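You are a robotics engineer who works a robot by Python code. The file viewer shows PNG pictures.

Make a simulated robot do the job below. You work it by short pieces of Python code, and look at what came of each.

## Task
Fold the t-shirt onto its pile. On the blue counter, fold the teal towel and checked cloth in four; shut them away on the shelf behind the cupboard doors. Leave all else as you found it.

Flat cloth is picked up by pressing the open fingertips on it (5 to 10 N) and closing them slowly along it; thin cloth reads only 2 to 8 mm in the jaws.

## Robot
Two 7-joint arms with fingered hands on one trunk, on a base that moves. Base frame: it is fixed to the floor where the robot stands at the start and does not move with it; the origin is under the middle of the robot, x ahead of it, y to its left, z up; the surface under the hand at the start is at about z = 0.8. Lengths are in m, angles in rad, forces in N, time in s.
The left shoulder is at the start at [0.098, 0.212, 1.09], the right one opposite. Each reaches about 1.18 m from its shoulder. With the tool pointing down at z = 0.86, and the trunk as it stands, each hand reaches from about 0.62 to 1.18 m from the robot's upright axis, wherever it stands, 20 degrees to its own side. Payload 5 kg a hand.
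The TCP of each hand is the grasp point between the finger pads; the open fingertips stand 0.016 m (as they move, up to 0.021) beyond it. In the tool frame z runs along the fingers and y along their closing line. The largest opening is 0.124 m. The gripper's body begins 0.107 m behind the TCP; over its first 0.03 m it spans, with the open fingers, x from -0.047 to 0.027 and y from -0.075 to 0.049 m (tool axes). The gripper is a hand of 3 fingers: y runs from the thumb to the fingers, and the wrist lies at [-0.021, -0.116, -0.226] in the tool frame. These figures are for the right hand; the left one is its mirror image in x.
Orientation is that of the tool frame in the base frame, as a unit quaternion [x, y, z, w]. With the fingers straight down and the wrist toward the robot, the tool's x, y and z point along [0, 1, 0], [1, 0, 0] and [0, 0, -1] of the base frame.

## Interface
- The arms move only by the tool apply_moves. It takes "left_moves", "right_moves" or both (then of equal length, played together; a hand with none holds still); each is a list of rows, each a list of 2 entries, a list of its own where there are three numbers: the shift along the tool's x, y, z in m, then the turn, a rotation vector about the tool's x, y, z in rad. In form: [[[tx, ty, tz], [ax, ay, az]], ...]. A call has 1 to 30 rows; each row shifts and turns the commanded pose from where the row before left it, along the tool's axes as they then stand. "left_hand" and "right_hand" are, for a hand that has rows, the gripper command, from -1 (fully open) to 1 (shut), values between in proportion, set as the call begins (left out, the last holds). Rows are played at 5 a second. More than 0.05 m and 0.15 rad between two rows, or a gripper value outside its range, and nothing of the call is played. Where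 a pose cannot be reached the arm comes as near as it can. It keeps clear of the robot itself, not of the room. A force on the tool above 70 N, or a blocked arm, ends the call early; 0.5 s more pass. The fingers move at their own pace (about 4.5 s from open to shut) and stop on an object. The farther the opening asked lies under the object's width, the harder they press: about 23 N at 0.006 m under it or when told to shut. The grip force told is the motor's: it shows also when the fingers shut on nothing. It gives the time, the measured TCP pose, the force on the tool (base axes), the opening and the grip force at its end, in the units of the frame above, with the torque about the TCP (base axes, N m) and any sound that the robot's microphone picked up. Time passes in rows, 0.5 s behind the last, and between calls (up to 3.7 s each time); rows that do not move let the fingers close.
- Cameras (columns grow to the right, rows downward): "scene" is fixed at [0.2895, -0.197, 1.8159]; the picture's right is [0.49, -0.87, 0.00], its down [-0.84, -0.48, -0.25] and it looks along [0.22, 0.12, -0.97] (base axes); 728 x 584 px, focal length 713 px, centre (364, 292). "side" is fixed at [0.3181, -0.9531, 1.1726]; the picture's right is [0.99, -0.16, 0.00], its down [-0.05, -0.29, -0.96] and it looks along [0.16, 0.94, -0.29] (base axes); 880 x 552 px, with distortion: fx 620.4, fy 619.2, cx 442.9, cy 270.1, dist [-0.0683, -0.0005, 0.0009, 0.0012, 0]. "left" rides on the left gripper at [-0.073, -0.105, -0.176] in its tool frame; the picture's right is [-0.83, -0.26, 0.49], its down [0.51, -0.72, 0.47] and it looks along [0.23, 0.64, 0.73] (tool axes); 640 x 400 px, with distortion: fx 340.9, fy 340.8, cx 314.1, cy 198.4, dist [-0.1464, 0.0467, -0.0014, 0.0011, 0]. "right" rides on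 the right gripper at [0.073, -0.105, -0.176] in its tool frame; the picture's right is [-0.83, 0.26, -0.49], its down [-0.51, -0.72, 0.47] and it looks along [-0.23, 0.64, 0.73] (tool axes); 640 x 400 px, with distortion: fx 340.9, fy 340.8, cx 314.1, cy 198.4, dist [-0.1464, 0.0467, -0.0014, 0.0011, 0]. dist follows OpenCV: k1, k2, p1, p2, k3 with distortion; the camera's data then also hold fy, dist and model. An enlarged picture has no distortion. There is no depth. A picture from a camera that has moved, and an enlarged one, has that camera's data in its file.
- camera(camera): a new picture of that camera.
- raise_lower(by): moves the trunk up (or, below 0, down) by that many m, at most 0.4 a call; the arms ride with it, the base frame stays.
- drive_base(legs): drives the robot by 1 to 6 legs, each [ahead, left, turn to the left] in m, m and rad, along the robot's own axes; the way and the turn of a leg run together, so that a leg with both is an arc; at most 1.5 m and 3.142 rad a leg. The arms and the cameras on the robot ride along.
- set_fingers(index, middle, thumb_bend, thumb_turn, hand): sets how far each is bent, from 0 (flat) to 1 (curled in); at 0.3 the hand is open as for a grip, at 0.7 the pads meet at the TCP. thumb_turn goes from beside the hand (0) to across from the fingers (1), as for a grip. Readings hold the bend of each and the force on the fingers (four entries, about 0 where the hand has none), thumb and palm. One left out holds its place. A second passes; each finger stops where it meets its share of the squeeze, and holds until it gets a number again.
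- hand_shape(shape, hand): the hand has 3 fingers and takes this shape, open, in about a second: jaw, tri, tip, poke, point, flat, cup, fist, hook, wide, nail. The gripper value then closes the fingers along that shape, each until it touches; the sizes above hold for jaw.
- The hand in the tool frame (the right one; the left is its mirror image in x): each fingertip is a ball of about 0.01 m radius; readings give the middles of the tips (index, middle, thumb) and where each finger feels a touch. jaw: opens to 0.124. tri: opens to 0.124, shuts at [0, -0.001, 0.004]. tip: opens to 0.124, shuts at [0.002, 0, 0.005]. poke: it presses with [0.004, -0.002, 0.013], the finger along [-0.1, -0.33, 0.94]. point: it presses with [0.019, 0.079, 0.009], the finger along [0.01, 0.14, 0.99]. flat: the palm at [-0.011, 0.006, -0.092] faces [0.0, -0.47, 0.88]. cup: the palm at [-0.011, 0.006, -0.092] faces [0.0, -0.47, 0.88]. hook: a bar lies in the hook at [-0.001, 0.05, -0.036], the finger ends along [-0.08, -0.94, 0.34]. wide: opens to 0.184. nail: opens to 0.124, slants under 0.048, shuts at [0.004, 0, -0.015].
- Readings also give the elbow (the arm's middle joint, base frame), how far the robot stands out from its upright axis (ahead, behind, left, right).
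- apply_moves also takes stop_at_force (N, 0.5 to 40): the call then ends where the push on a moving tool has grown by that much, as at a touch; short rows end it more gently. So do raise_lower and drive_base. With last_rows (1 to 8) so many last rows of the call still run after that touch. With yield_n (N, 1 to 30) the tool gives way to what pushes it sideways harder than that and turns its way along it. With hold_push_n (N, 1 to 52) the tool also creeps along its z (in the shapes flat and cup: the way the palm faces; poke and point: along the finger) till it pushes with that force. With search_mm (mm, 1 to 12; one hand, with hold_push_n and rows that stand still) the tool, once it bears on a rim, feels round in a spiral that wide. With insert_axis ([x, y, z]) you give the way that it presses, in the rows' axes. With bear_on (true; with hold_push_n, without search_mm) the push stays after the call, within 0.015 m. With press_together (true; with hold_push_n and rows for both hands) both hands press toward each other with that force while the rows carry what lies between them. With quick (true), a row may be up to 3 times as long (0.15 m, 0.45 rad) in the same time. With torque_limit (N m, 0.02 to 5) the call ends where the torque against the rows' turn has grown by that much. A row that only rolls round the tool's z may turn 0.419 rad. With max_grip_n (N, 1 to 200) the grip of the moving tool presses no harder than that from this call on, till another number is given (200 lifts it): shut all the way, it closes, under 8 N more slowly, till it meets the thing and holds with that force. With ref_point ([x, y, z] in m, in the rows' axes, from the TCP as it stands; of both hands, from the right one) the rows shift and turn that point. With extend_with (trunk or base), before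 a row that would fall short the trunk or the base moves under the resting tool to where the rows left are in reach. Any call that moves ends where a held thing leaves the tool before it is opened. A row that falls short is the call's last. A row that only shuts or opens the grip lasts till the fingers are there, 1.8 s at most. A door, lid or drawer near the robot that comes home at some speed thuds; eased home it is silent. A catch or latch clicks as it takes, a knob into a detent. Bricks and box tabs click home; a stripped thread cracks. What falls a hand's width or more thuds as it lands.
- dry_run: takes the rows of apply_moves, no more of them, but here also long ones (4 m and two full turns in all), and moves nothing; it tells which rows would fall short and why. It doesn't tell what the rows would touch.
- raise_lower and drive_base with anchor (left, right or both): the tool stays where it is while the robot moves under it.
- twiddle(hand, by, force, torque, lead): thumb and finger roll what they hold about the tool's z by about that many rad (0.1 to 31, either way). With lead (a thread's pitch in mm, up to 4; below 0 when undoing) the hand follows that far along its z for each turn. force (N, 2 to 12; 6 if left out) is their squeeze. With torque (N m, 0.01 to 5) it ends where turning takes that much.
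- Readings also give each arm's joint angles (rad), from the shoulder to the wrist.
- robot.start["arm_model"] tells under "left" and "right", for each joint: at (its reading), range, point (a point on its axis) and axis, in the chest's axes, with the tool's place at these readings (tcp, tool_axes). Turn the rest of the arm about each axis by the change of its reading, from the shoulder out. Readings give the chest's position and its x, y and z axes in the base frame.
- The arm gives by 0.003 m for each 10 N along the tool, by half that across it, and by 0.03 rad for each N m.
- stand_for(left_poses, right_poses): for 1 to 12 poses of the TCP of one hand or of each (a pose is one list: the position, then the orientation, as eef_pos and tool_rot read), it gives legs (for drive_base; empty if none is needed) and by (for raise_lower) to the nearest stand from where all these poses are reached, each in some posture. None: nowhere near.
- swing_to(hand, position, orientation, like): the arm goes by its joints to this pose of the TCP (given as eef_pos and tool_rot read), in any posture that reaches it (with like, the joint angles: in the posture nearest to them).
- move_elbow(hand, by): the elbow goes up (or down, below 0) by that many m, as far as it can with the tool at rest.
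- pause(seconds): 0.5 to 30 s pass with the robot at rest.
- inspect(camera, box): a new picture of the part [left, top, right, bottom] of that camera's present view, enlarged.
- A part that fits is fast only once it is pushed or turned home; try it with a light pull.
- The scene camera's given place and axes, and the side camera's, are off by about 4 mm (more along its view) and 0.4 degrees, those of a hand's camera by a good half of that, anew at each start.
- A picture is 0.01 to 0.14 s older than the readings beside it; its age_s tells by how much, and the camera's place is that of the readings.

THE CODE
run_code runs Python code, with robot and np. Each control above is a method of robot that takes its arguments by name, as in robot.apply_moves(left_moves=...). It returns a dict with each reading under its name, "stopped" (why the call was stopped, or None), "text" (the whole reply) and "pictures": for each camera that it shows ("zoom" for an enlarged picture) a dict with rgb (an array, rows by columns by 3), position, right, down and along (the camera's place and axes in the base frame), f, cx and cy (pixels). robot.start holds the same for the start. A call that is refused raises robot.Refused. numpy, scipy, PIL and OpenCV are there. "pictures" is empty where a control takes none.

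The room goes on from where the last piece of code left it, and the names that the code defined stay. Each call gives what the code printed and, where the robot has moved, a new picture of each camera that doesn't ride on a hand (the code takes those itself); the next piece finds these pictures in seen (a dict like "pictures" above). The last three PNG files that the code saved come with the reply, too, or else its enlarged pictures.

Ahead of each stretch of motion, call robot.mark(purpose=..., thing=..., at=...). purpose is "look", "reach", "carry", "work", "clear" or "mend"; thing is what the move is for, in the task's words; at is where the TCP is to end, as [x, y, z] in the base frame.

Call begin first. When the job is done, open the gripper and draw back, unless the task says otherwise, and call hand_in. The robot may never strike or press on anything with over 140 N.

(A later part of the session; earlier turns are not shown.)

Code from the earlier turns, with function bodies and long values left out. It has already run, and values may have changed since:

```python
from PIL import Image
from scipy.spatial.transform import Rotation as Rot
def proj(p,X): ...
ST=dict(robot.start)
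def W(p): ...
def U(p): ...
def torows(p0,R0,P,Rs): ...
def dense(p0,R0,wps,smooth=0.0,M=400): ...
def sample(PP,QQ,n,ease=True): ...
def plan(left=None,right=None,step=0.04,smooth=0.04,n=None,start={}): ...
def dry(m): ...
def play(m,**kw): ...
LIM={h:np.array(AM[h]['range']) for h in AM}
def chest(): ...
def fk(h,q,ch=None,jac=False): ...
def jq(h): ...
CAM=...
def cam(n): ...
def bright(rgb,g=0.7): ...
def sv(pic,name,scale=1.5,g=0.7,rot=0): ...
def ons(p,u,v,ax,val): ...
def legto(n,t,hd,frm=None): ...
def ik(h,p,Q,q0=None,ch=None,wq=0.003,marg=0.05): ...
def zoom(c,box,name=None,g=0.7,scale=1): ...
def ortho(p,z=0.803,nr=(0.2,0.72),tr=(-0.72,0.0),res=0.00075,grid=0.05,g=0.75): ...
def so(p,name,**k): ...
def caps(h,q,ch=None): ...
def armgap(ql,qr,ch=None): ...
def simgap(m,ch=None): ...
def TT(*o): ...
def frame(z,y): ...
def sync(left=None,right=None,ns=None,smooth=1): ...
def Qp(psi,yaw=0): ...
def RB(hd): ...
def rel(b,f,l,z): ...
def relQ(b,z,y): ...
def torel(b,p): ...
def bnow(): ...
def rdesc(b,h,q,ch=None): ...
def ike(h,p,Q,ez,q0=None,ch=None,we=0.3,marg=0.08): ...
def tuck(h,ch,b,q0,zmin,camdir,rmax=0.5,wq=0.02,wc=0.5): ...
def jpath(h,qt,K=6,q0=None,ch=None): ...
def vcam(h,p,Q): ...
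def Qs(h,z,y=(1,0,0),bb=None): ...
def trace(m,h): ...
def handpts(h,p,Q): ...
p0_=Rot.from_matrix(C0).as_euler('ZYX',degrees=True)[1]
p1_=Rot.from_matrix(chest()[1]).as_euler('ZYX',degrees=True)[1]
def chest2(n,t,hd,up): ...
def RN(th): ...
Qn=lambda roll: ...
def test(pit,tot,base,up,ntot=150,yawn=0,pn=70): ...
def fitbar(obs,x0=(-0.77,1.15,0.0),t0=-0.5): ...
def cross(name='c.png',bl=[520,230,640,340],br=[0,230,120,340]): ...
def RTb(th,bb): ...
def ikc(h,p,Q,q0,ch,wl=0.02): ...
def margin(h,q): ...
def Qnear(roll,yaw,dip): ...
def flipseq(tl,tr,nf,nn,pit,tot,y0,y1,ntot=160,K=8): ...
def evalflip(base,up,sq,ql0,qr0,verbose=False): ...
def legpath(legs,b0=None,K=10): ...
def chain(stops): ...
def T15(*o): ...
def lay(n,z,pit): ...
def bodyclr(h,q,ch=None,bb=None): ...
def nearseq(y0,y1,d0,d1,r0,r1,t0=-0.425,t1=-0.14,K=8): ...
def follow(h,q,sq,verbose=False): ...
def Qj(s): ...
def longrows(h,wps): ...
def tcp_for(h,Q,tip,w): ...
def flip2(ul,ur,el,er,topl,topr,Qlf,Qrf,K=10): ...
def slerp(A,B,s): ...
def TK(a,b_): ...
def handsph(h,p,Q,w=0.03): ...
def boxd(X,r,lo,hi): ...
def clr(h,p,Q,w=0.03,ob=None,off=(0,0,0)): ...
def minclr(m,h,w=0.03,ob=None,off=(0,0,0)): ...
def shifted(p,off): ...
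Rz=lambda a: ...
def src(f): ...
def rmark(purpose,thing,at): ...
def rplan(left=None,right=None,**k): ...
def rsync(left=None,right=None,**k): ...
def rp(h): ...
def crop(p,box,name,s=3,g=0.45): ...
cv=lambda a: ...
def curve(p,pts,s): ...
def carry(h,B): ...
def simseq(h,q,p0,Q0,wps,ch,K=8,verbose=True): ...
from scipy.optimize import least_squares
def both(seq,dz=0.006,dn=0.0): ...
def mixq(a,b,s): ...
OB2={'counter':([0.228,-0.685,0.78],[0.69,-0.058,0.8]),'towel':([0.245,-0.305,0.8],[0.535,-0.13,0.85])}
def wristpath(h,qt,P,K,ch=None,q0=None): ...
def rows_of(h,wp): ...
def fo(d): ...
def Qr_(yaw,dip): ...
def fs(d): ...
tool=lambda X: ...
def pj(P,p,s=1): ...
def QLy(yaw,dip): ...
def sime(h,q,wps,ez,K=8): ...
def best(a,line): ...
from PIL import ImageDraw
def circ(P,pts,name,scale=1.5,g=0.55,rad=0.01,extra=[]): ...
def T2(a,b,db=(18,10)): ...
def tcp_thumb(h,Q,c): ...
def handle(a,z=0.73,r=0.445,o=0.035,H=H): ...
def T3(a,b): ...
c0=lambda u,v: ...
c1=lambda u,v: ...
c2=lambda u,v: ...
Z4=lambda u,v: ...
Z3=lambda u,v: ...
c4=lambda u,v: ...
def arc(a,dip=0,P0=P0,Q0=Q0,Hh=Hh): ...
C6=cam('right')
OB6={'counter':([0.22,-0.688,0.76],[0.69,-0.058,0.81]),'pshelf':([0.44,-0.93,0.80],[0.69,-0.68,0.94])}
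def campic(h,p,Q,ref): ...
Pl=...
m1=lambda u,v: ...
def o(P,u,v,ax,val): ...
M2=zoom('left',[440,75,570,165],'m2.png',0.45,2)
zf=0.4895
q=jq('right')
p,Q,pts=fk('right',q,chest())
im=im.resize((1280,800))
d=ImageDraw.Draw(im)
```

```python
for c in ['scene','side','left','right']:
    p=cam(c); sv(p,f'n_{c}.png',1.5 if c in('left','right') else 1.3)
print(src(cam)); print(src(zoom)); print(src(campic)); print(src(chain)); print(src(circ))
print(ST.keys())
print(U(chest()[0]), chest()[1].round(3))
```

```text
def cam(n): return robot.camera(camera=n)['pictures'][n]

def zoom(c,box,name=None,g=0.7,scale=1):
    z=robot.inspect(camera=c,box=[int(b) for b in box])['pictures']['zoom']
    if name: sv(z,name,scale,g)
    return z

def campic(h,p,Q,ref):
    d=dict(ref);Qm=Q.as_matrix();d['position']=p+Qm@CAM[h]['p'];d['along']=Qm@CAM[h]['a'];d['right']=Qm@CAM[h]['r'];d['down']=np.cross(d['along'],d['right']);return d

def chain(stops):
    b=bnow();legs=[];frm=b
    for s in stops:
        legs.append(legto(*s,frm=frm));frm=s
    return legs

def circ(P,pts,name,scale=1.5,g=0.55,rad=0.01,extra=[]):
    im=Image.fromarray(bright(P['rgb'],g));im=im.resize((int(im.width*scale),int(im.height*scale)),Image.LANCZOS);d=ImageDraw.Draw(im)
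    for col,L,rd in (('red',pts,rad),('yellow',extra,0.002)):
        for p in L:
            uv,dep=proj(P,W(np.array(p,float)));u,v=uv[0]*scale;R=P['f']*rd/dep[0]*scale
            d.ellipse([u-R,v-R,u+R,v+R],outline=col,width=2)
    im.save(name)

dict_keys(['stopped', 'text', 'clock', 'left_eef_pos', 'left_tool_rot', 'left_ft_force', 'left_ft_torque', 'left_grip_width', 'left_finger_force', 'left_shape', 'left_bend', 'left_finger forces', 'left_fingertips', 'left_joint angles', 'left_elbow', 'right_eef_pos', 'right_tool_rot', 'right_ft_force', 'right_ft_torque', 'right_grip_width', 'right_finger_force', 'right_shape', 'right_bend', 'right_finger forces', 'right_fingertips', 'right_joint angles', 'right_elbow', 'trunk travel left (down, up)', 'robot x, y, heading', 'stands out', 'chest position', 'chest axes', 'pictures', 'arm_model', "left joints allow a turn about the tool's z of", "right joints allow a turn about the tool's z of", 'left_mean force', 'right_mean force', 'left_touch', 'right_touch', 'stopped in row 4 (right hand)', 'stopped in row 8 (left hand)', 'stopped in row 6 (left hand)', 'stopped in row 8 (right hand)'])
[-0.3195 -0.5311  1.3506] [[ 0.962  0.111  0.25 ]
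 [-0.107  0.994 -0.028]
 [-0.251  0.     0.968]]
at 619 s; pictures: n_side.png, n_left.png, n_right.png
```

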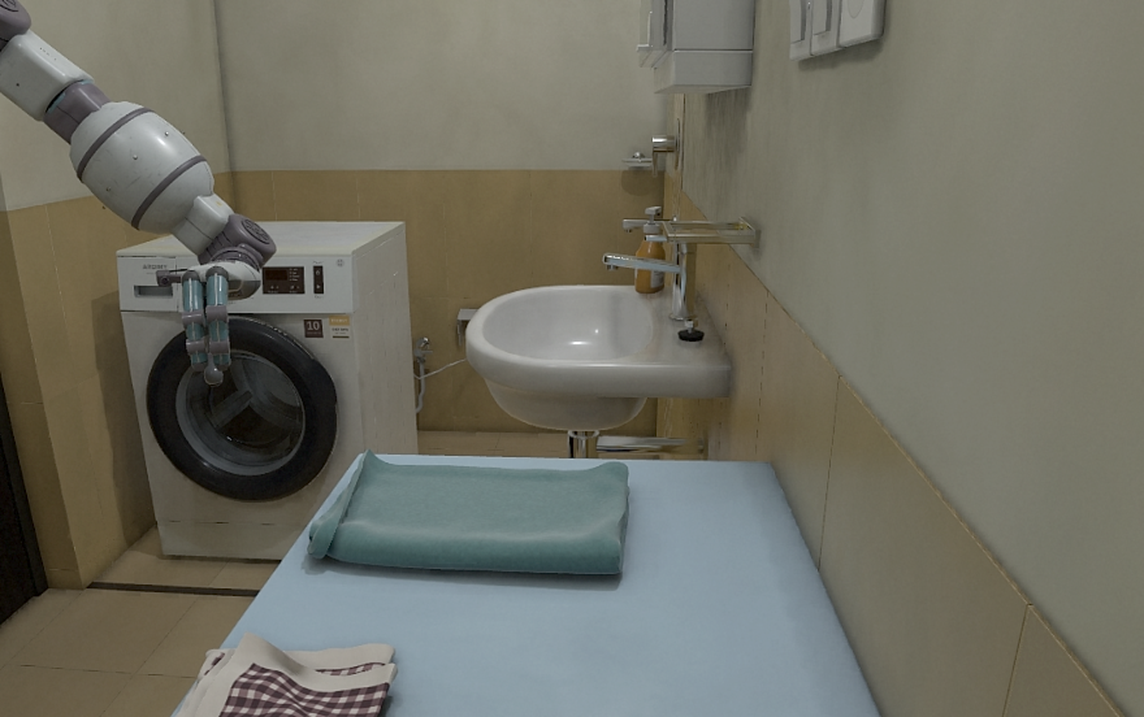

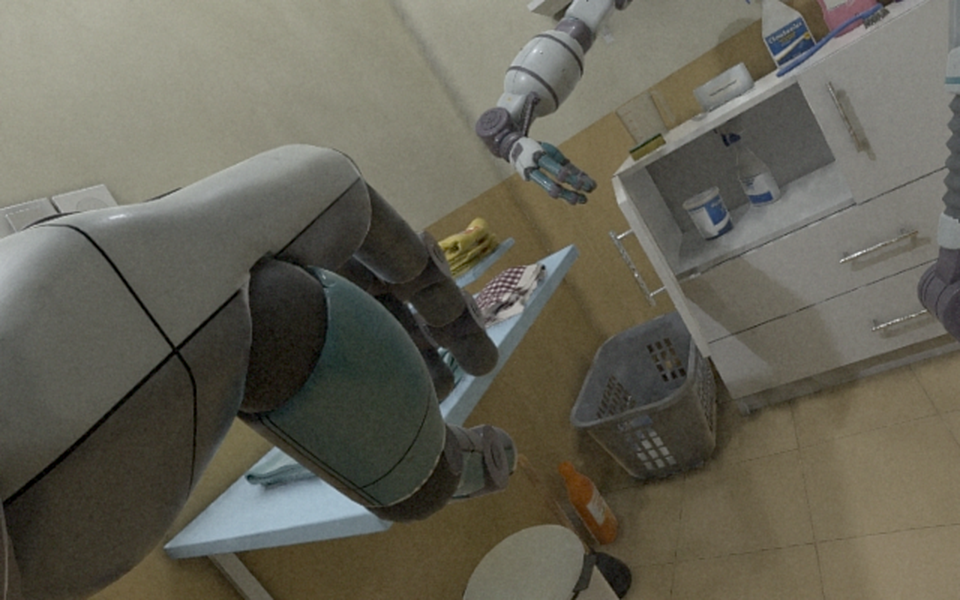

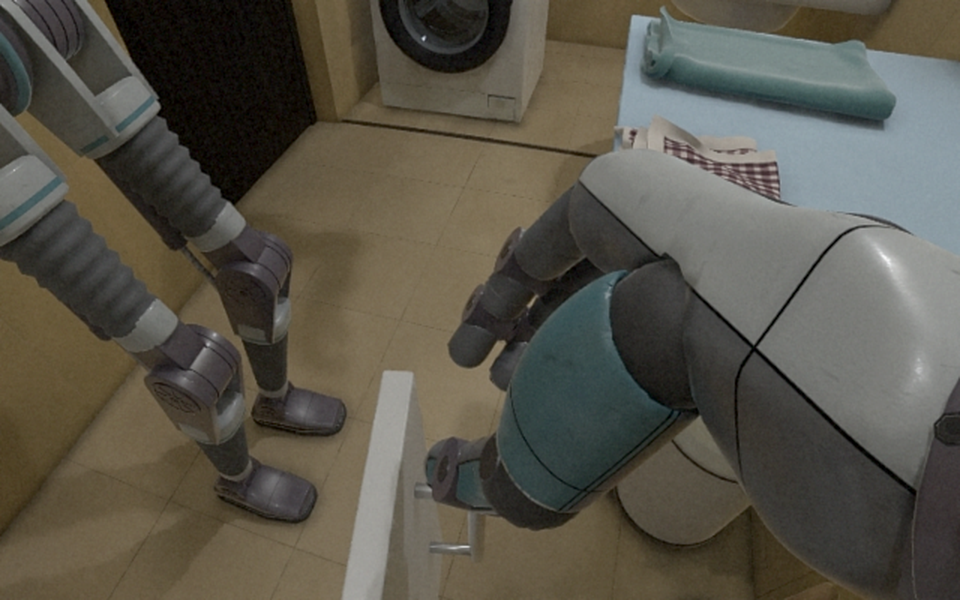

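```python
sc=cam('scene'); sv(sc,'n_scene.png',1.4)
z=zoom('left',[380,30,600,200],'n_cup.png')
print(src(ortho)); print(src(so)); print(src(bnow)); print(src(legto)); print(bnow(), ST['stands out'], ST['trunk travel left (down, up)'])
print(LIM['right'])
```

```text
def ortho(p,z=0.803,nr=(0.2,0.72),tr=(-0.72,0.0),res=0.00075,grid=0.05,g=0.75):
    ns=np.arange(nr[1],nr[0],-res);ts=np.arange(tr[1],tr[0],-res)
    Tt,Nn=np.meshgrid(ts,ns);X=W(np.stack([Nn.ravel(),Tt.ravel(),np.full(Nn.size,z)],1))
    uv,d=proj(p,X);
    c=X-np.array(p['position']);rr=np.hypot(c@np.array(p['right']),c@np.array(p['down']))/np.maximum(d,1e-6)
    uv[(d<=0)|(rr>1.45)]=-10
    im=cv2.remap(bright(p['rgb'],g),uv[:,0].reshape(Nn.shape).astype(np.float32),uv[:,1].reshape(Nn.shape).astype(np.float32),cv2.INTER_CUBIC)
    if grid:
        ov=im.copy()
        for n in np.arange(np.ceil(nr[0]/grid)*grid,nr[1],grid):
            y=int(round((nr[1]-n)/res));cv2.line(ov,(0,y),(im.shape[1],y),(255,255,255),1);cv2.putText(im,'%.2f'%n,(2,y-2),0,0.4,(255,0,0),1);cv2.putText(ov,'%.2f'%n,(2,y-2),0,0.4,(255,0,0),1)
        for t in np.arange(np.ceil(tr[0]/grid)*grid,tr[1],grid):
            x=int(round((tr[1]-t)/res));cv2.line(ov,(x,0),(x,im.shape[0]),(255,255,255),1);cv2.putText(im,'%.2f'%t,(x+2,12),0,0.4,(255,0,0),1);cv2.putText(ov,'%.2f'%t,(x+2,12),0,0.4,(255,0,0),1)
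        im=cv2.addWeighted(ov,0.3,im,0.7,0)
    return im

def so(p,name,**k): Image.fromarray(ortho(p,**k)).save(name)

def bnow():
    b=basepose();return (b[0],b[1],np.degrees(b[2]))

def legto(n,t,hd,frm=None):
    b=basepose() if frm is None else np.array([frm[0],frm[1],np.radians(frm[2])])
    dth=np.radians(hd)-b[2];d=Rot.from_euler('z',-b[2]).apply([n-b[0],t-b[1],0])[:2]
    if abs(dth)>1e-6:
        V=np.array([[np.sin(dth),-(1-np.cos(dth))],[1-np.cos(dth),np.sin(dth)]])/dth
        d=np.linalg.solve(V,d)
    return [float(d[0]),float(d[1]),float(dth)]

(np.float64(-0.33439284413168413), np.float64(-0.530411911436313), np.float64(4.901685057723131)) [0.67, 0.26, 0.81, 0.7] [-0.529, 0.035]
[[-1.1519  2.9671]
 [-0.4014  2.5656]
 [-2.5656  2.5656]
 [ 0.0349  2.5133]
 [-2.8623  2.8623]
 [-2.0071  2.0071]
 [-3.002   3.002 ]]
at 619 s; pictures: n_scene.png, n_cup.png
```

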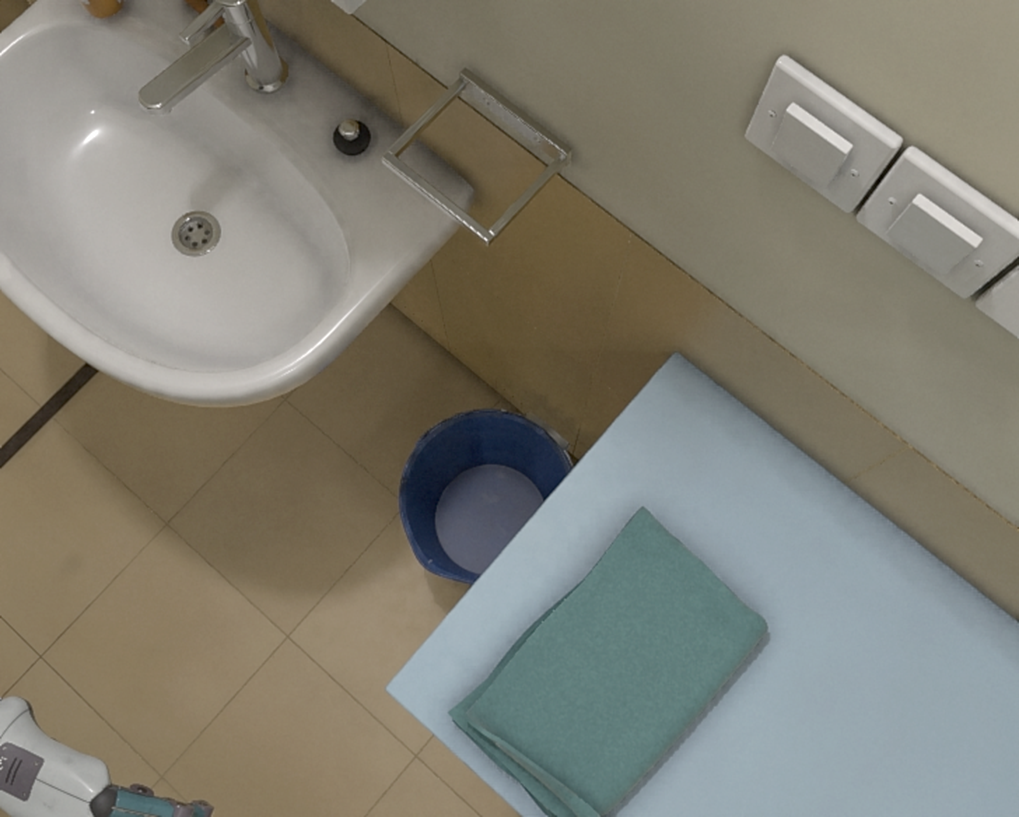

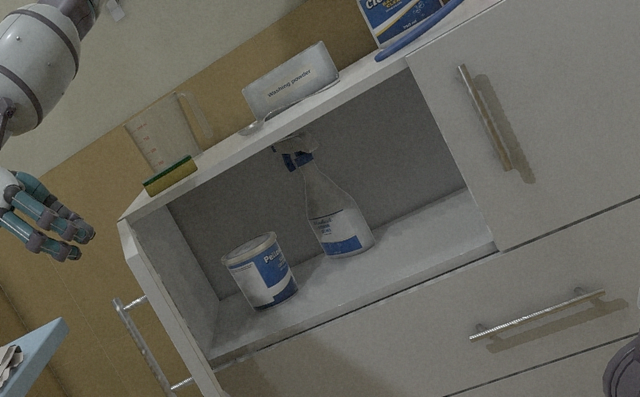

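```python
z1=zoom('scene',[290,440,470,584],'n_t1.png',g=0.7)
z2=zoom('side',[190,320,370,464],'n_t2.png',g=0.7)
so(sc,'n_ortho.png',z=0.815,nr=(0.15,0.6),tr=(-0.4,0.05),res=0.0006)
for uv in [(388,688),(520,815),(677,353)]:
    print(ons(sc,uv[0]/1.4,uv[1]/1.4,2,0.80).round(3))
for uv in [(0,272),(100,368),(200,402),(280,385),(400,290),(472,195)]:
    print('sink',ons(sc,uv[0]/1.4,uv[1]/1.4,2,0.85).round(3))
for h in('left','right'):
    print(h,U(fk(h,jq(h))[2]).round(3))
print(c0,p0_,p1_)
```

```text
[ 0.23  -0.058  0.8  ]
[ 0.227 -0.232  0.8  ]
[ 0.685 -0.058  0.8  ]
sink [0.278 0.523 0.85 ]
sink [0.274 0.369 0.85 ]
sink [0.315 0.267 0.85 ]
sink [0.38  0.219 0.85 ]
sink [0.534 0.196 0.85 ]
sink [0.663 0.211 0.85 ]
left [[-0.312 -0.402  1.346]
 [-0.319 -0.318  1.346]
 [-0.329 -0.175  1.338]
 [-0.326  0.159  1.296]
 [-0.231  0.207  1.196]
 [-0.021  0.235  0.983]
 [-0.002  0.184  0.971]]
right [[-0.289 -0.657  1.346]
 [-0.281 -0.74   1.346]
 [-0.213 -0.861  1.31 ]
 [-0.025 -1.124  1.214]
 [ 0.096 -1.068  1.157]
 [ 0.314 -0.887  1.057]
 [ 0.291 -0.854  1.019]]
<function <lambda> at 0x7fca0a93a5c0> 35.964609135279076 14.445509367192793
at 619 s; pictures: n_t1.png, n_t2.png, n_ortho.png
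```

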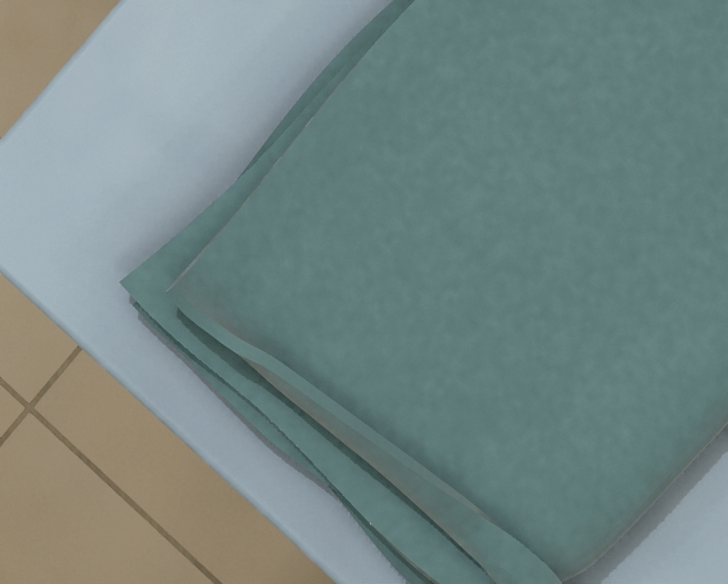

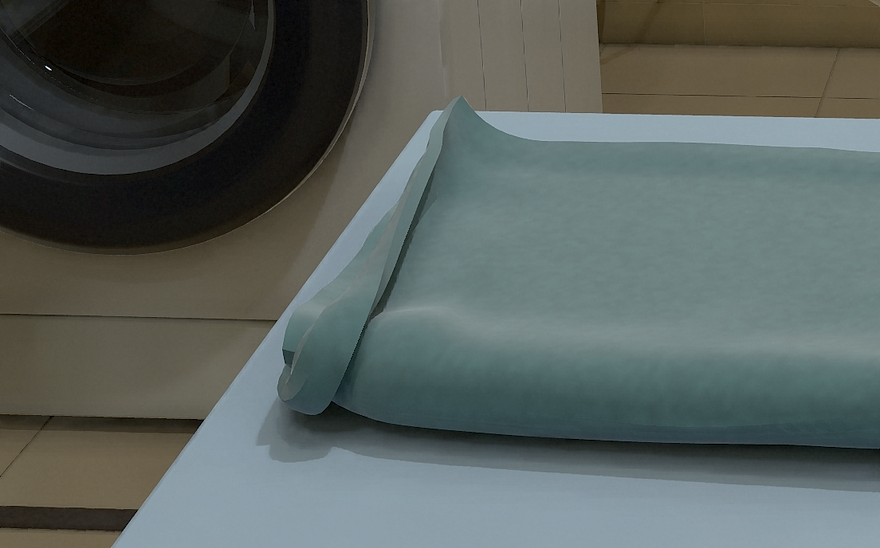

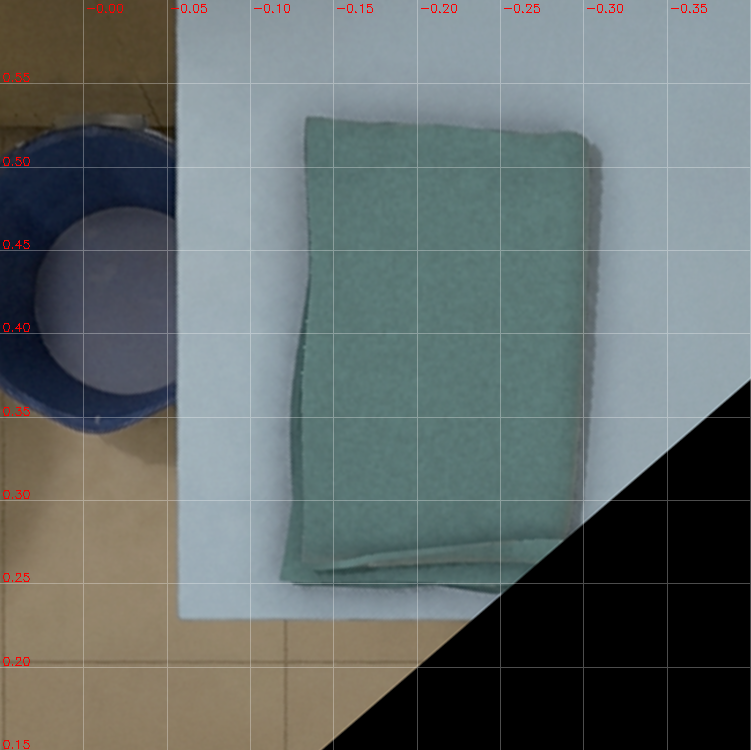

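```python
print(src(c0) if False else '')
BOX={'counter':([0.222,-0.688,0.775],[0.69,-0.058,0.807]),
 'top':([-0.71,-1.6,0.811],[0.24,-1.187,0.833]),
 'items':([-0.71,-1.6,0.833],[0.24,-1.24,1.12]),
 'low':([-0.71,-1.6,0.0],[0.24,-1.187,0.512]),
 'rdoor':([-0.71,-1.21,0.49],[-0.237,-1.187,0.815]),
 'rhandle':([-0.29,-1.19,0.615],[-0.275,-1.148,0.783]),
 'back':([-0.71,-1.62,0.5],[0.24,-1.575,0.83]),
 'tub':([0.035,-1.46,0.5],[0.15,-1.35,0.635]),
 'spray':([-0.108,-1.54,0.5],[-0.015,-1.455,0.79]),
 'bottles':([-0.65,-1.58,0.5],[-0.355,-1.47,0.8]),
 'bwall':([-1.0,-1.6,0],[-0.845,1,2.5])}
def ldoor(X,r,a=77):
    H=np.array([0.232,-1.199]);d=np.array([-np.cos(np.radians(a)),np.sin(np.radians(a))]);nn=np.array([d[1],-d[0]])
    Y=np.c_[(X[:,:2]-H)@d,(X[:,:2]-H)@nn,X[:,2]];return boxd(Y,r,[0,-0.012,0.49],[0.475,0.012,0.815])
def armsph(h,q,ch,w=0.03):
    p,Qm,pts=fk(h,q,ch);Q=Rot.from_matrix(Qm);X,r=handsph(h,p,Q,w);e=pts[3];wv=pts[5];s=pts[1]
    A=[(p+Qm@CAM[h]['p'],0.028),(wv,0.06),(wv+(e-wv)*0.15,0.05),(wv+(e-wv)*0.3,0.072),(wv+(e-wv)*0.42,0.078),(wv+(e-wv)*0.55,0.062),(wv+(e-wv)*0.7,0.05),(wv+(e-wv)*0.85,0.055),(e,0.07),(e+(s-e)*0.25,0.06),(e+(s-e)*0.5,0.06)]
    return np.r_[X,U(np.array([a for a,_ in A]))],np.r_[r,[b for _,b in A]],p,Qm,pts
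def bodyd(X,r,ch,base):
    "rough trunk and legs"
    c,C=ch;cU=U(c);hd=np.radians(base[2]);f=np.array([np.cos(hd),np.sin(hd),0]);l=np.array([-f[1],f[0],0]);b=np.array([base[0],base[1],0])
    hip=U(c+C@np.array([0,0,-0.0]))*[0,0,0]+b-0.08*f+[0,0,cU[2]-0.45]
    hz=hip[2];L=0.46;kf=np.sqrt(max(L*L-((hz-0.08)/2)**2,0.0))
    segs=[(cU+[0,0,-0.08],hip+[0,0,0.1],0.15)]
    for s in(-1,1):
        k=b+s*0.11*l+f*(kf-0.04)+[0,0,(hz+0.08)/2];segs+=[(hip+s*0.11*l,k,0.10),(k,b+s*0.11*l+[0,0,0.08],0.07)]
    out=np.full(len(X),9.)
    for a,e,R in segs:
        u=np.clip((X-a)@(e-a)/((e-a)@(e-a)),0,1);out=np.minimum(out,np.linalg.norm(X-a-u[:,None]*(e-a),axis=1)-R-r)
    return out
def allclr(h,q,ch,base,w=0.03,skip=()):
    X,r,p,Qm,pts=armsph(h,q,ch,w);D={k:boxd(X,r,*v) for k,v in BOX.items() if k not in skip};D['ldoor']=ldoor(X,r)
    D['body']=bodyd(X[:-1],r[:-1],ch,base);return D,p,Qm,pts
def ikc(h,p,Q,q0,ch,base,want=0.04,wq=0.004):
    Qt=Q.as_matrix();pb=W(np.array(p,float))
    def f(q):
        D,a,A,pts=allclr(h,q,ch,base)
        pen=[np.maximum(want-v[-10:],0).sum() for v in D.values()]
        return np.r_[5*(a-pb),2*Rot.from_matrix(A@Qt.T).as_rotvec(),0.5*np.array(pen),0.05*np.maximum(0.3-margin(h,q),0),wq*(q-q0)]
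    s=least_squares(f,np.clip(q0,LIM[h][:,0]+.06,LIM[h][:,1]-.06),bounds=(LIM[h][:,0]+.05,LIM[h][:,1]-.05),max_nfev=40)
    D,a,A,pts=allclr(h,s.x,ch,base);arm={k:v[-11:].min() for k,v in D.items()};k=min(arm,key=arm.get)
    return s.x,np.linalg.norm(s.fun[:6])/5,k,arm[k],U(pts[3]),U(pts[5])
import inspect
print(c0)
try: print(chest2(-0.334,-0.53,4.9,0.25))
except Exception as e: print('ERR',e)
print(chest()); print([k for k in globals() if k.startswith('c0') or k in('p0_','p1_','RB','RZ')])
print(robot.start['chest position'],robot.start['chest axes'])
```

```text
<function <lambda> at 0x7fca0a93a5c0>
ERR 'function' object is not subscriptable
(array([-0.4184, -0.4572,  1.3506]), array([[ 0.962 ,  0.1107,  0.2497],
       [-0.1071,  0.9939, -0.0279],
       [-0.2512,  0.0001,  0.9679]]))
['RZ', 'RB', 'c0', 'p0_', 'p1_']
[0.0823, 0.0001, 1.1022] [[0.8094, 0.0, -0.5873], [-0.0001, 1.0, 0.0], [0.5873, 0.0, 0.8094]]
at 619 s; pictures: none, as the robot has not moved
```

```python
c0=np.array(robot.start['chest position'])
print(chest2(-0.334,-0.53,4.9,0.25)[0],chest()[0])
import time
Qn=lambda yaw,dip:Qnear(0,yaw,dip)
PT_=[((-0.10,-1.08,0.745),Qn(-95,0)),((-0.13,-1.22,0.745),Qn(-102,0)),((-0.19,-1.40,0.745),Qn(-112,0)),((-0.20,-1.31,0.62),Qn(-106,12)),((-0.185,-1.22,0.545),Qn(-100,20)),((-0.185,-1.28,0.54),Qn(-100,30)),((-0.17,-1.15,0.55),Qn(-100,30))]
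def seeds(h,p,Q,ch,base,N=10):
    rng=np.random.default_rng(0);out=[]
    for i in range(N):
        q=rng.uniform(LIM[h][:,0]*0.7,LIM[h][:,1]*0.7);q,e=ik(h,W(np.array(p,float)),Q,q,ch)
        if e<0.01:
            r=ikc(h,p,Q,q,ch,base);out.append(r)
    return out
def tryb(base,up,path,verbose=False):
    ch=chest2(*base,up);S=seeds('right',*path[2],ch,base,6);best=None;seen_=[]
    for s in S:
        if any(np.abs(s[0]-o).max()<0.3 for o in seen_):continue
        seen_.append(s[0]);R={2:s}
        for i in(1,0):R[i]=ikc('right',*path[i],R[i+1][0],ch,base)
        for i in range(3,len(path)):R[i]=ikc('right',*path[i],R[i-1][0],ch,base)
        R=[R[i] for i in range(len(path))];sc_=min(r[3] for r in R)-5*max(r[1] for r in R)
        if best is None or sc_>best[0]:best=(sc_,R)
    if best and verbose:
        for r in best[1]:print(r[0].round(2),'err %.3f'%r[1],r[2],'%.3f'%r[3],'elb',r[4].round(2),'wr',r[5].round(2))
    return best
t0=time.time()
for base in [(-0.334,-0.53,5),(-0.334,-0.38,5),(-0.30,-0.40,-25)]:
    for up in(0.05,):
        print(base,up);b=tryb(base,up,PT_,True);print(b and round(b[0],3),time.time()-t0)
```

```text
[-0.4205 -0.4546  1.3572] [-0.4184 -0.4572  1.3506]
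(-0.334, -0.53, 5) 0.05
[-0.19  0.13  0.21  2.05 -1.95 -1.76  1.75] err 0.000 body 0.037 elb [-0.52 -0.83  0.78] wr [-0.1  -0.85  0.63]
[-0.12  0.11  0.52  1.92 -1.82 -1.58  1.84] err 0.000 body 0.040 elb [-0.49 -0.83  0.76] wr [-0.1  -0.99  0.63]
[ 0.14  0.13  0.98  1.61 -1.88 -1.25  1.96] err 0.000 body 0.022 elb [-0.39 -0.84  0.71] wr [-0.13 -1.18  0.63]
[-0.07  0.13  0.63  1.64 -1.6  -1.48  2.04] err 0.000 low 0.032 elb [-0.48 -0.84  0.75] wr [-0.15 -1.07  0.55]
[-0.13  0.11  0.41  1.66 -1.53 -1.56  2.12] err 0.000 body 0.040 elb [-0.5  -0.82  0.76] wr [-0.16 -0.97  0.51]
[-0.16  0.17  0.49  1.7  -1.3  -1.4   2.05] err 0.000 low 0.071 elb [-0.51 -0.85  0.77] wr [-0.16 -1.03  0.55]
[-0.2   0.09  0.29  1.86 -1.4  -1.61  2.  ] err 0.000 body 0.040 elb [-0.53 -0.81  0.78] wr [-0.15 -0.9   0.56]
0.021 1.3567132949829102
(-0.334, -0.38, 5) 0.05
[-0.11  0.12  0.54  1.9  -1.84 -1.47  1.92] err 0.000 body 0.040 elb [-0.49 -0.68  0.75] wr [-0.1  -0.85  0.63]
[ 0.06  0.16  0.82  1.68 -1.83 -1.28  1.99] err 0.000 body 0.040 elb [-0.42 -0.7   0.72] wr [-0.1  -0.99  0.63]
[ 0.18  0.42  1.    1.22 -1.81 -1.24  2.11] err 0.000 rhandle 0.040 elb [-0.35 -0.82  0.74] wr [-0.13 -1.18  0.63]
[ 0.13  0.22  0.92  1.34 -1.73 -1.17  2.16] err 0.000 low 0.032 elb [-0.39 -0.73  0.72] wr [-0.15 -1.07  0.55]
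[ 0.01  0.16  0.7   1.44 -1.58 -1.24  2.19] err 0.000 body 0.040 elb [-0.44 -0.7   0.73] wr [-0.16 -0.97  0.51]
[ 0.01  0.23  0.77  1.43 -1.36 -1.08  2.07] err 0.000 low 0.071 elb [-0.44 -0.73  0.74] wr [-0.16 -1.03  0.55]
[-0.09  0.12  0.59  1.69 -1.35 -1.3   2.  ] err 0.000 body 0.040 elb [-0.49 -0.68  0.75] wr [-0.15 -0.9   0.56]
0.032 3.457108974456787
(-0.3, -0.4, -25) 0.05
[ 0.4  -0.35  0.62  1.87  0.41  0.87 -0.76] err 0.018 body -0.092 elb [-0.29 -0.48  0.69] wr [-0.09 -0.87  0.63]
[ 0.8  -0.35  1.11  1.7  -0.06  0.77 -0.39] err 0.000 body 0.014 elb [-0.14 -0.56  0.7 ] wr [-0.1  -1.    0.63]
[ 1.19 -0.04  1.51  1.3  -0.45  0.88 -0.23] err 0.000 rdoor 0.052 elb [-0.06 -0.76  0.75] wr [-0.13 -1.18  0.63]
[ 0.9  -0.19  1.31  1.4  -0.08  0.71 -0.32] err 0.000 low 0.032 elb [-0.14 -0.65  0.69] wr [-0.15 -1.07  0.55]
[ 0.88 -0.35  1.42  1.47 -0.32  0.67 -0.06] err 0.001 body 0.033 elb [-0.12 -0.57  0.7 ] wr [-0.16 -0.97  0.51]
[ 0.91 -0.27  1.38  1.49 -0.29  0.39 -0.11] err 0.000 body 0.039 elb [-0.12 -0.61  0.7 ] wr [-0.16 -1.03  0.55]
[ 0.51 -0.35  0.88  1.68  0.78  0.54 -0.94] err 0.018 body -0.072 elb [-0.25 -0.5   0.68] wr [-0.14 -0.91  0.56]
-0.184 4.549417972564697
at 619 s; pictures: none, as the robot has not moved
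```

```python
def swivel(h,p,Q,q0,ch,base,zs):
    out=[]
    for ez in zs:
        q,e=ike(h,W(np.array(p,float)),Q,ez,q0,ch,we=1.0,marg=0.05)
        D,a,A,pts=allclr(h,q,ch,base);arm={k:v[-11:].min() for k,v in D.items()};k=min(arm,key=arm.get)
        out.append('%.2f:%s%.2f%s'%(pts[3][2],k[:3],arm[k],'' if np.linalg.norm(a-W(np.array(p,float)))<0.002 else '!'))
    return ' '.join(out)
PK=[((0.28,-0.21,0.79),Qn(8,20)),((0.205,-0.21,0.785),Qn(8,12)),((0.1,-0.3,1.0),Qn(-10,5)),((0.26,-0.48,0.785),Qn(0,20)),((0.205,-0.48,0.785),Qn(0,12))]
for base,up in [((-0.334,-0.38,5),0.12),((-0.334,-0.38,5),0.05),((-0.334,-0.38,5),-0.02),((-0.334,-0.31,5),0.05),((-0.334,-0.31,5),-0.02)]:
    ch=chest2(*base,up);print(base,up,'shoulder',U(fk('right',jq('right'),ch)[2][1]).round(2))
    q=np.array([-0.11,0.12,0.54,1.9,-1.84,-1.47,1.92])
    for p,Q in PT_[:5]:
        r=ikc('right',p,Q,q,ch,base);q=r[0];print('  ',q.round(2),r[4].round(2),swivel('right',p,Q,q,ch,base,r[4][2]+np.array([-0.03,0,0.04,0.08,0.12,0.16])))
    q=np.array([0.5,0.3,-0.3,1.9,-1.84,-1.0,1.92])
    for p,Q in PK:
        r=ikc('right',p,Q,q,ch,base);q=r[0];print('  pick',q.round(2),'%.3f'%r[1],r[2],'%.3f'%r[3],r[4].round(2),r[5].round(2))
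```

```text
(-0.334, -0.38, 5) 0.12 shoulder [-0.24 -0.58  1.22]
   [-0.12  0.15  0.47  1.71 -1.87 -1.56  2.02] [-0.47 -0.69  0.81] 0.78:bod-0.05 0.81:bod0.04 0.85:bod0.13 0.88:ldo0.13 0.89:ldo0.14! 0.89:ldo0.14!
   [-0.06  0.29  0.62  1.48 -1.74 -1.51  2.07] [-0.43 -0.76  0.81] 0.78:bod0.04 0.81:bod0.10 0.85:rha0.14 0.89:rha0.13 0.92:rha0.11 0.92:rha0.11!
   [ 0.15  0.48  0.86  0.98 -1.79 -1.37  2.24] [-0.33 -0.84  0.82] 0.79:rdo0.05 0.82:rha0.04 0.86:rha0.03 0.90:rha0.01 0.94:rha0.00 0.98:rha0.00
   [ 0.09  0.3   0.78  1.09 -1.72 -1.3   2.31] [-0.37 -0.76  0.79] 0.76:low0.03 0.79:low0.03 0.83:low0.03 0.87:low0.03 0.91:low0.03 0.95:low0.03
   [ 0.05  0.18  0.69  1.18 -1.7  -1.26  2.34] [-0.4  -0.71  0.78] 0.75:bod-0.02 0.78:bod0.04 0.82:bod0.12 0.86:low0.12 0.90:rha0.12 0.93:rha0.11
  pick [ 0.54  0.21 -0.96  1.82 -1.68 -0.93  1.65] 0.000 body 0.040 [-0.18 -0.65  0.74] [ 0.03 -0.27  0.76]
  pick [ 0.71  0.34 -1.33  1.81 -1.73 -1.32  1.73] 0.000 body 0.040 [-0.11 -0.7   0.77] [-0.03 -0.27  0.72]
  pick [ 0.73  0.34 -1.45  2.29 -1.86 -1.58  1.11] 0.000 body 0.040 [-0.11 -0.7   0.77] [-0.13 -0.28  0.9 ]
  pick [ 0.74  0.84 -1.27  2.07 -1.44 -1.4   1.87] 0.000 ldoor 0.092 [-0.11 -0.91  0.88] [ 0.01 -0.5   0.75]
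  pick [ 0.68  0.83 -1.33  2.04 -1.66 -1.52  1.91] 0.000 body 0.062 [-0.13 -0.9   0.87] [-0.04 -0.5   0.72]
(-0.334, -0.38, 5) 0.05 shoulder [-0.23 -0.58  1.14]
   [-0.11  0.12  0.54  1.9  -1.84 -1.47  1.92] [-0.49 -0.68  0.75] 0.72:bod-0.04 0.75:bod0.04 0.79:bod0.13 0.83:ldo0.13 0.85:ldo0.14 0.86:ldo0.14!
   [-0.04  0.26  0.71  1.68 -1.71 -1.43  1.96] [-0.45 -0.75  0.75] 0.72:bod0.04 0.75:bod0.09 0.79:rha0.15 0.83:rha0.13 0.87:rha0.12 0.89:rha0.11
   [ 0.18  0.42  0.99  1.22 -1.8  -1.24  2.1 ] [-0.35 -0.82  0.74] 0.71:rdo0.05 0.74:rha0.04 0.78:rha0.02 0.82:rha0.01 0.86:rha0.00 0.90:rha-0.01
   [ 0.13  0.22  0.91  1.34 -1.72 -1.18  2.16] [-0.39 -0.73  0.72] 0.69:bod0.03 0.72:low0.03 0.76:low0.03 0.80:low0.03 0.84:low0.03 0.88:low0.03
   [ 0.01  0.16  0.7   1.44 -1.58 -1.24  2.19] [-0.44 -0.7   0.73] 0.70:bod-0.02 0.73:bod0.04 0.77:bod0.12 0.81:low0.12 0.85:low0.12 0.89:rha0.11
  pick [ 0.65  0.22 -0.97  1.99 -1.55 -0.93  1.44] 0.000 body 0.040 [-0.16 -0.65  0.67] [ 0.03 -0.27  0.76]
  pick [ 0.76  0.33 -1.27  1.99 -1.7  -1.23  1.57] 0.000 body 0.040 [-0.12 -0.7   0.69] [-0.03 -0.27  0.72]
  pick [ 1.16  0.28 -1.67  2.41 -1.75 -1.83  0.84] 0.001 body 0.007 [ 0.04 -0.66  0.75] [-0.13 -0.28  0.9 ]
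  pick [ 1.13  0.92 -1.58  2.25 -1.3  -1.6   1.78] 0.000 ldoor 0.055 [-0.03 -0.93  0.87] [ 0.01 -0.5   0.75]
  pick [ 1.06  0.9  -1.64  2.23 -1.55 -1.69  1.78] 0.000 body 0.085 [-0.05 -0.92  0.86] [-0.04 -0.5   0.72]
(-0.334, -0.38, 5) -0.02 shoulder [-0.21 -0.58  1.07]
   [-0.11  0.13  0.59  2.08 -1.77 -1.43  1.81] [-0.51 -0.69  0.71] 0.68:bod-0.01 0.71:bod0.06 0.75:bod0.13 0.79:ldo0.13 0.82:ldo0.13 0.83:ldo0.14!
   [-0.05  0.27  0.77  1.84 -1.62 -1.39  1.85] [-0.47 -0.76  0.7 ] 0.67:bod0.06 0.70:bod0.11 0.74:rha0.15 0.78:rha0.13 0.82:rha0.12 0.86:rha0.10
   [ 0.22  0.39  1.09  1.4  -1.76 -1.13  1.98] [-0.36 -0.81  0.67] 0.64:rdo0.05 0.67:rha0.04 0.71:rha0.02 0.75:rha0.01 0.79:rha0.00 0.83:rha-0.01
   [ 0.17  0.18  1.    1.54 -1.66 -1.08  2.02] [-0.4  -0.71  0.65] 0.62:bod0.01 0.65:low0.03 0.69:low0.03 0.73:low0.03 0.77:low0.03 0.81:low0.03
   [ 0.01  0.13  0.76  1.64 -1.5  -1.2   2.05] [-0.47 -0.69  0.68] 0.65:bod-0.02 0.68:bod0.04 0.72:bod0.11 0.76:low0.12 0.80:low0.12 0.84:rha0.12
  pick [ 0.77  0.21 -0.99  2.14 -1.4  -0.97  1.23] 0.000 body 0.040 [-0.13 -0.65  0.6 ] [ 0.03 -0.27  0.76]
  pick [ 0.79  0.3  -1.2   2.14 -1.66 -1.14  1.39] 0.000 body 0.040 [-0.13 -0.68  0.61] [-0.03 -0.27  0.72]
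  pick [ 1.43  0.15 -1.7   2.46 -1.7  -1.96  0.64] 0.019 body -0.016 [ 0.12 -0.59  0.73] [-0.13 -0.26  0.89]
  pick [ 1.34  0.96 -1.65  2.42 -1.23 -1.65  1.67] 0.000 ldoor 0.040 [ 0.01 -0.94  0.84] [ 0.01 -0.5   0.75]
  pick [ 1.22  0.95 -1.68  2.41 -1.51 -1.71  1.66] 0.000 ldoor 0.076 [-0.02 -0.93  0.81] [-0.04 -0.5   0.72]
(-0.334, -0.31, 5) 0.05 shoulder [-0.23 -0.51  1.14]
   [-0.09  0.2   0.61  1.8  -1.77 -1.43  1.97] [-0.48 -0.65  0.76] 0.73:bod0.01 0.76:bod0.07 0.80:ldo0.13 0.84:ldo0.13 0.88:ldo0.13 0.89:ldo0.14!
   [-0.01  0.36  0.75  1.53 -1.66 -1.38  2.03] [-0.43 -0.72  0.76] 0.73:bod0.09 0.76:bod0.13 0.80:low0.15 0.84:rha0.15 0.88:rha0.14 0.92:rha0.12
   [ 0.14  0.64  0.83  0.96 -1.6  -1.34  2.21] [-0.33 -0.83  0.8 ] 0.77:rdo0.05 0.80:rha0.04 0.84:rha0.03 0.88:rha0.02 0.92:rha0.02 0.96:rha0.02
   [ 0.08  0.43  0.78  1.14 -1.53 -1.27  2.23] [-0.38 -0.75  0.76] 0.73:low0.03 0.76:low0.03 0.80:low0.03 0.84:low0.03 0.88:low0.03 0.92:low0.03
   [ 0.03  0.29  0.7   1.29 -1.51 -1.22  2.24] [-0.42 -0.69  0.74] 0.71:bod0.05 0.74:bod0.10 0.78:low0.12 0.82:low0.12 0.86:low0.12 0.90:low0.12
  pick [ 0.51  0.27 -0.8   2.09 -1.57 -0.78  1.48] 0.000 body 0.040 [-0.22 -0.62  0.67] [ 0.03 -0.27  0.76]
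  pick [ 0.69  0.47 -1.2   2.08 -1.71 -1.2   1.63] 0.000 body 0.040 [-0.14 -0.69  0.71] [-0.03 -0.27  0.72]
  pick [ 1.11  0.43 -1.65  2.46 -1.8  -1.81  0.94] 0.026 body 0.006 [ 0.02 -0.66  0.75] [-0.13 -0.26  0.88]
  pick [ 1.11  1.08 -1.57  2.27 -1.31 -1.56  1.91] 0.000 ldoor 0.072 [-0.06 -0.91  0.92] [ 0.01 -0.5   0.75]
  pick [ 1.03  1.06 -1.62  2.25 -1.55 -1.68  1.92] 0.000 body 0.101 [-0.08 -0.9   0.9 ] [-0.04 -0.5   0.72]
(-0.334, -0.31, 5) -0.02 shoulder [-0.21 -0.51  1.07]
   [-0.09  0.21  0.67  1.97 -1.68 -1.38  1.86] [-0.49 -0.66  0.71] 0.68:bod0.04 0.71:bod0.09 0.75:ldo0.13 0.79:ldo0.13 0.83:ldo0.13 0.86:ldo0.13
   [-0.02  0.37  0.82  1.7  -1.57 -1.34  1.92] [-0.45 -0.73  0.71] 0.68:bod0.11 0.71:bod0.14 0.75:low0.15 0.79:rha0.15 0.83:rha0.14 0.87:rha0.13
   [ 0.16  0.58  0.99  1.17 -1.62 -1.22  2.07] [-0.35 -0.81  0.72] 0.69:rha0.05 0.72:rha0.04 0.76:rha0.03 0.80:rha0.02 0.84:rha0.02 0.88:rha0.01
   [ 0.1   0.37  0.92  1.36 -1.52 -1.16  2.08] [-0.4  -0.73  0.69] 0.66:low0.03 0.69:low0.03 0.73:low0.03 0.77:low0.03 0.81:low0.03 0.85:low0.03
   [ 0.06  0.22  0.83  1.5  -1.5  -1.11  2.09] [-0.44 -0.66  0.67] 0.64:bod0.02 0.67:bod0.07 0.71:low0.12 0.75:low0.12 0.79:low0.12 0.83:low0.12
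  pick [ 0.61  0.26 -0.81  2.24 -1.39 -0.8   1.23] 0.000 body 0.040 [-0.2  -0.61  0.6 ] [ 0.03 -0.27  0.76]
  pick [ 0.69  0.43 -1.1   2.25 -1.67 -1.07  1.46] 0.000 body 0.040 [-0.16 -0.68  0.62] [-0.03 -0.27  0.72]
  pick [ 1.27  0.28 -1.62  2.46 -1.8  -1.82  0.77] 0.068 body -0.001 [ 0.07 -0.58  0.69] [-0.11 -0.22  0.86]
  pick [ 1.24  1.15 -1.55  2.44 -1.25 -1.56  1.81] 0.000 ldoor 0.065 [-0.05 -0.92  0.88] [ 0.01 -0.5   0.75]
  pick [ 1.15  1.14 -1.62  2.42 -1.52 -1.66  1.82] 0.000 ldoor 0.097 [-0.07 -0.92  0.86] [-0.04 -0.5   0.72]
at 619 s; pictures: none, as the robot has not moved
```

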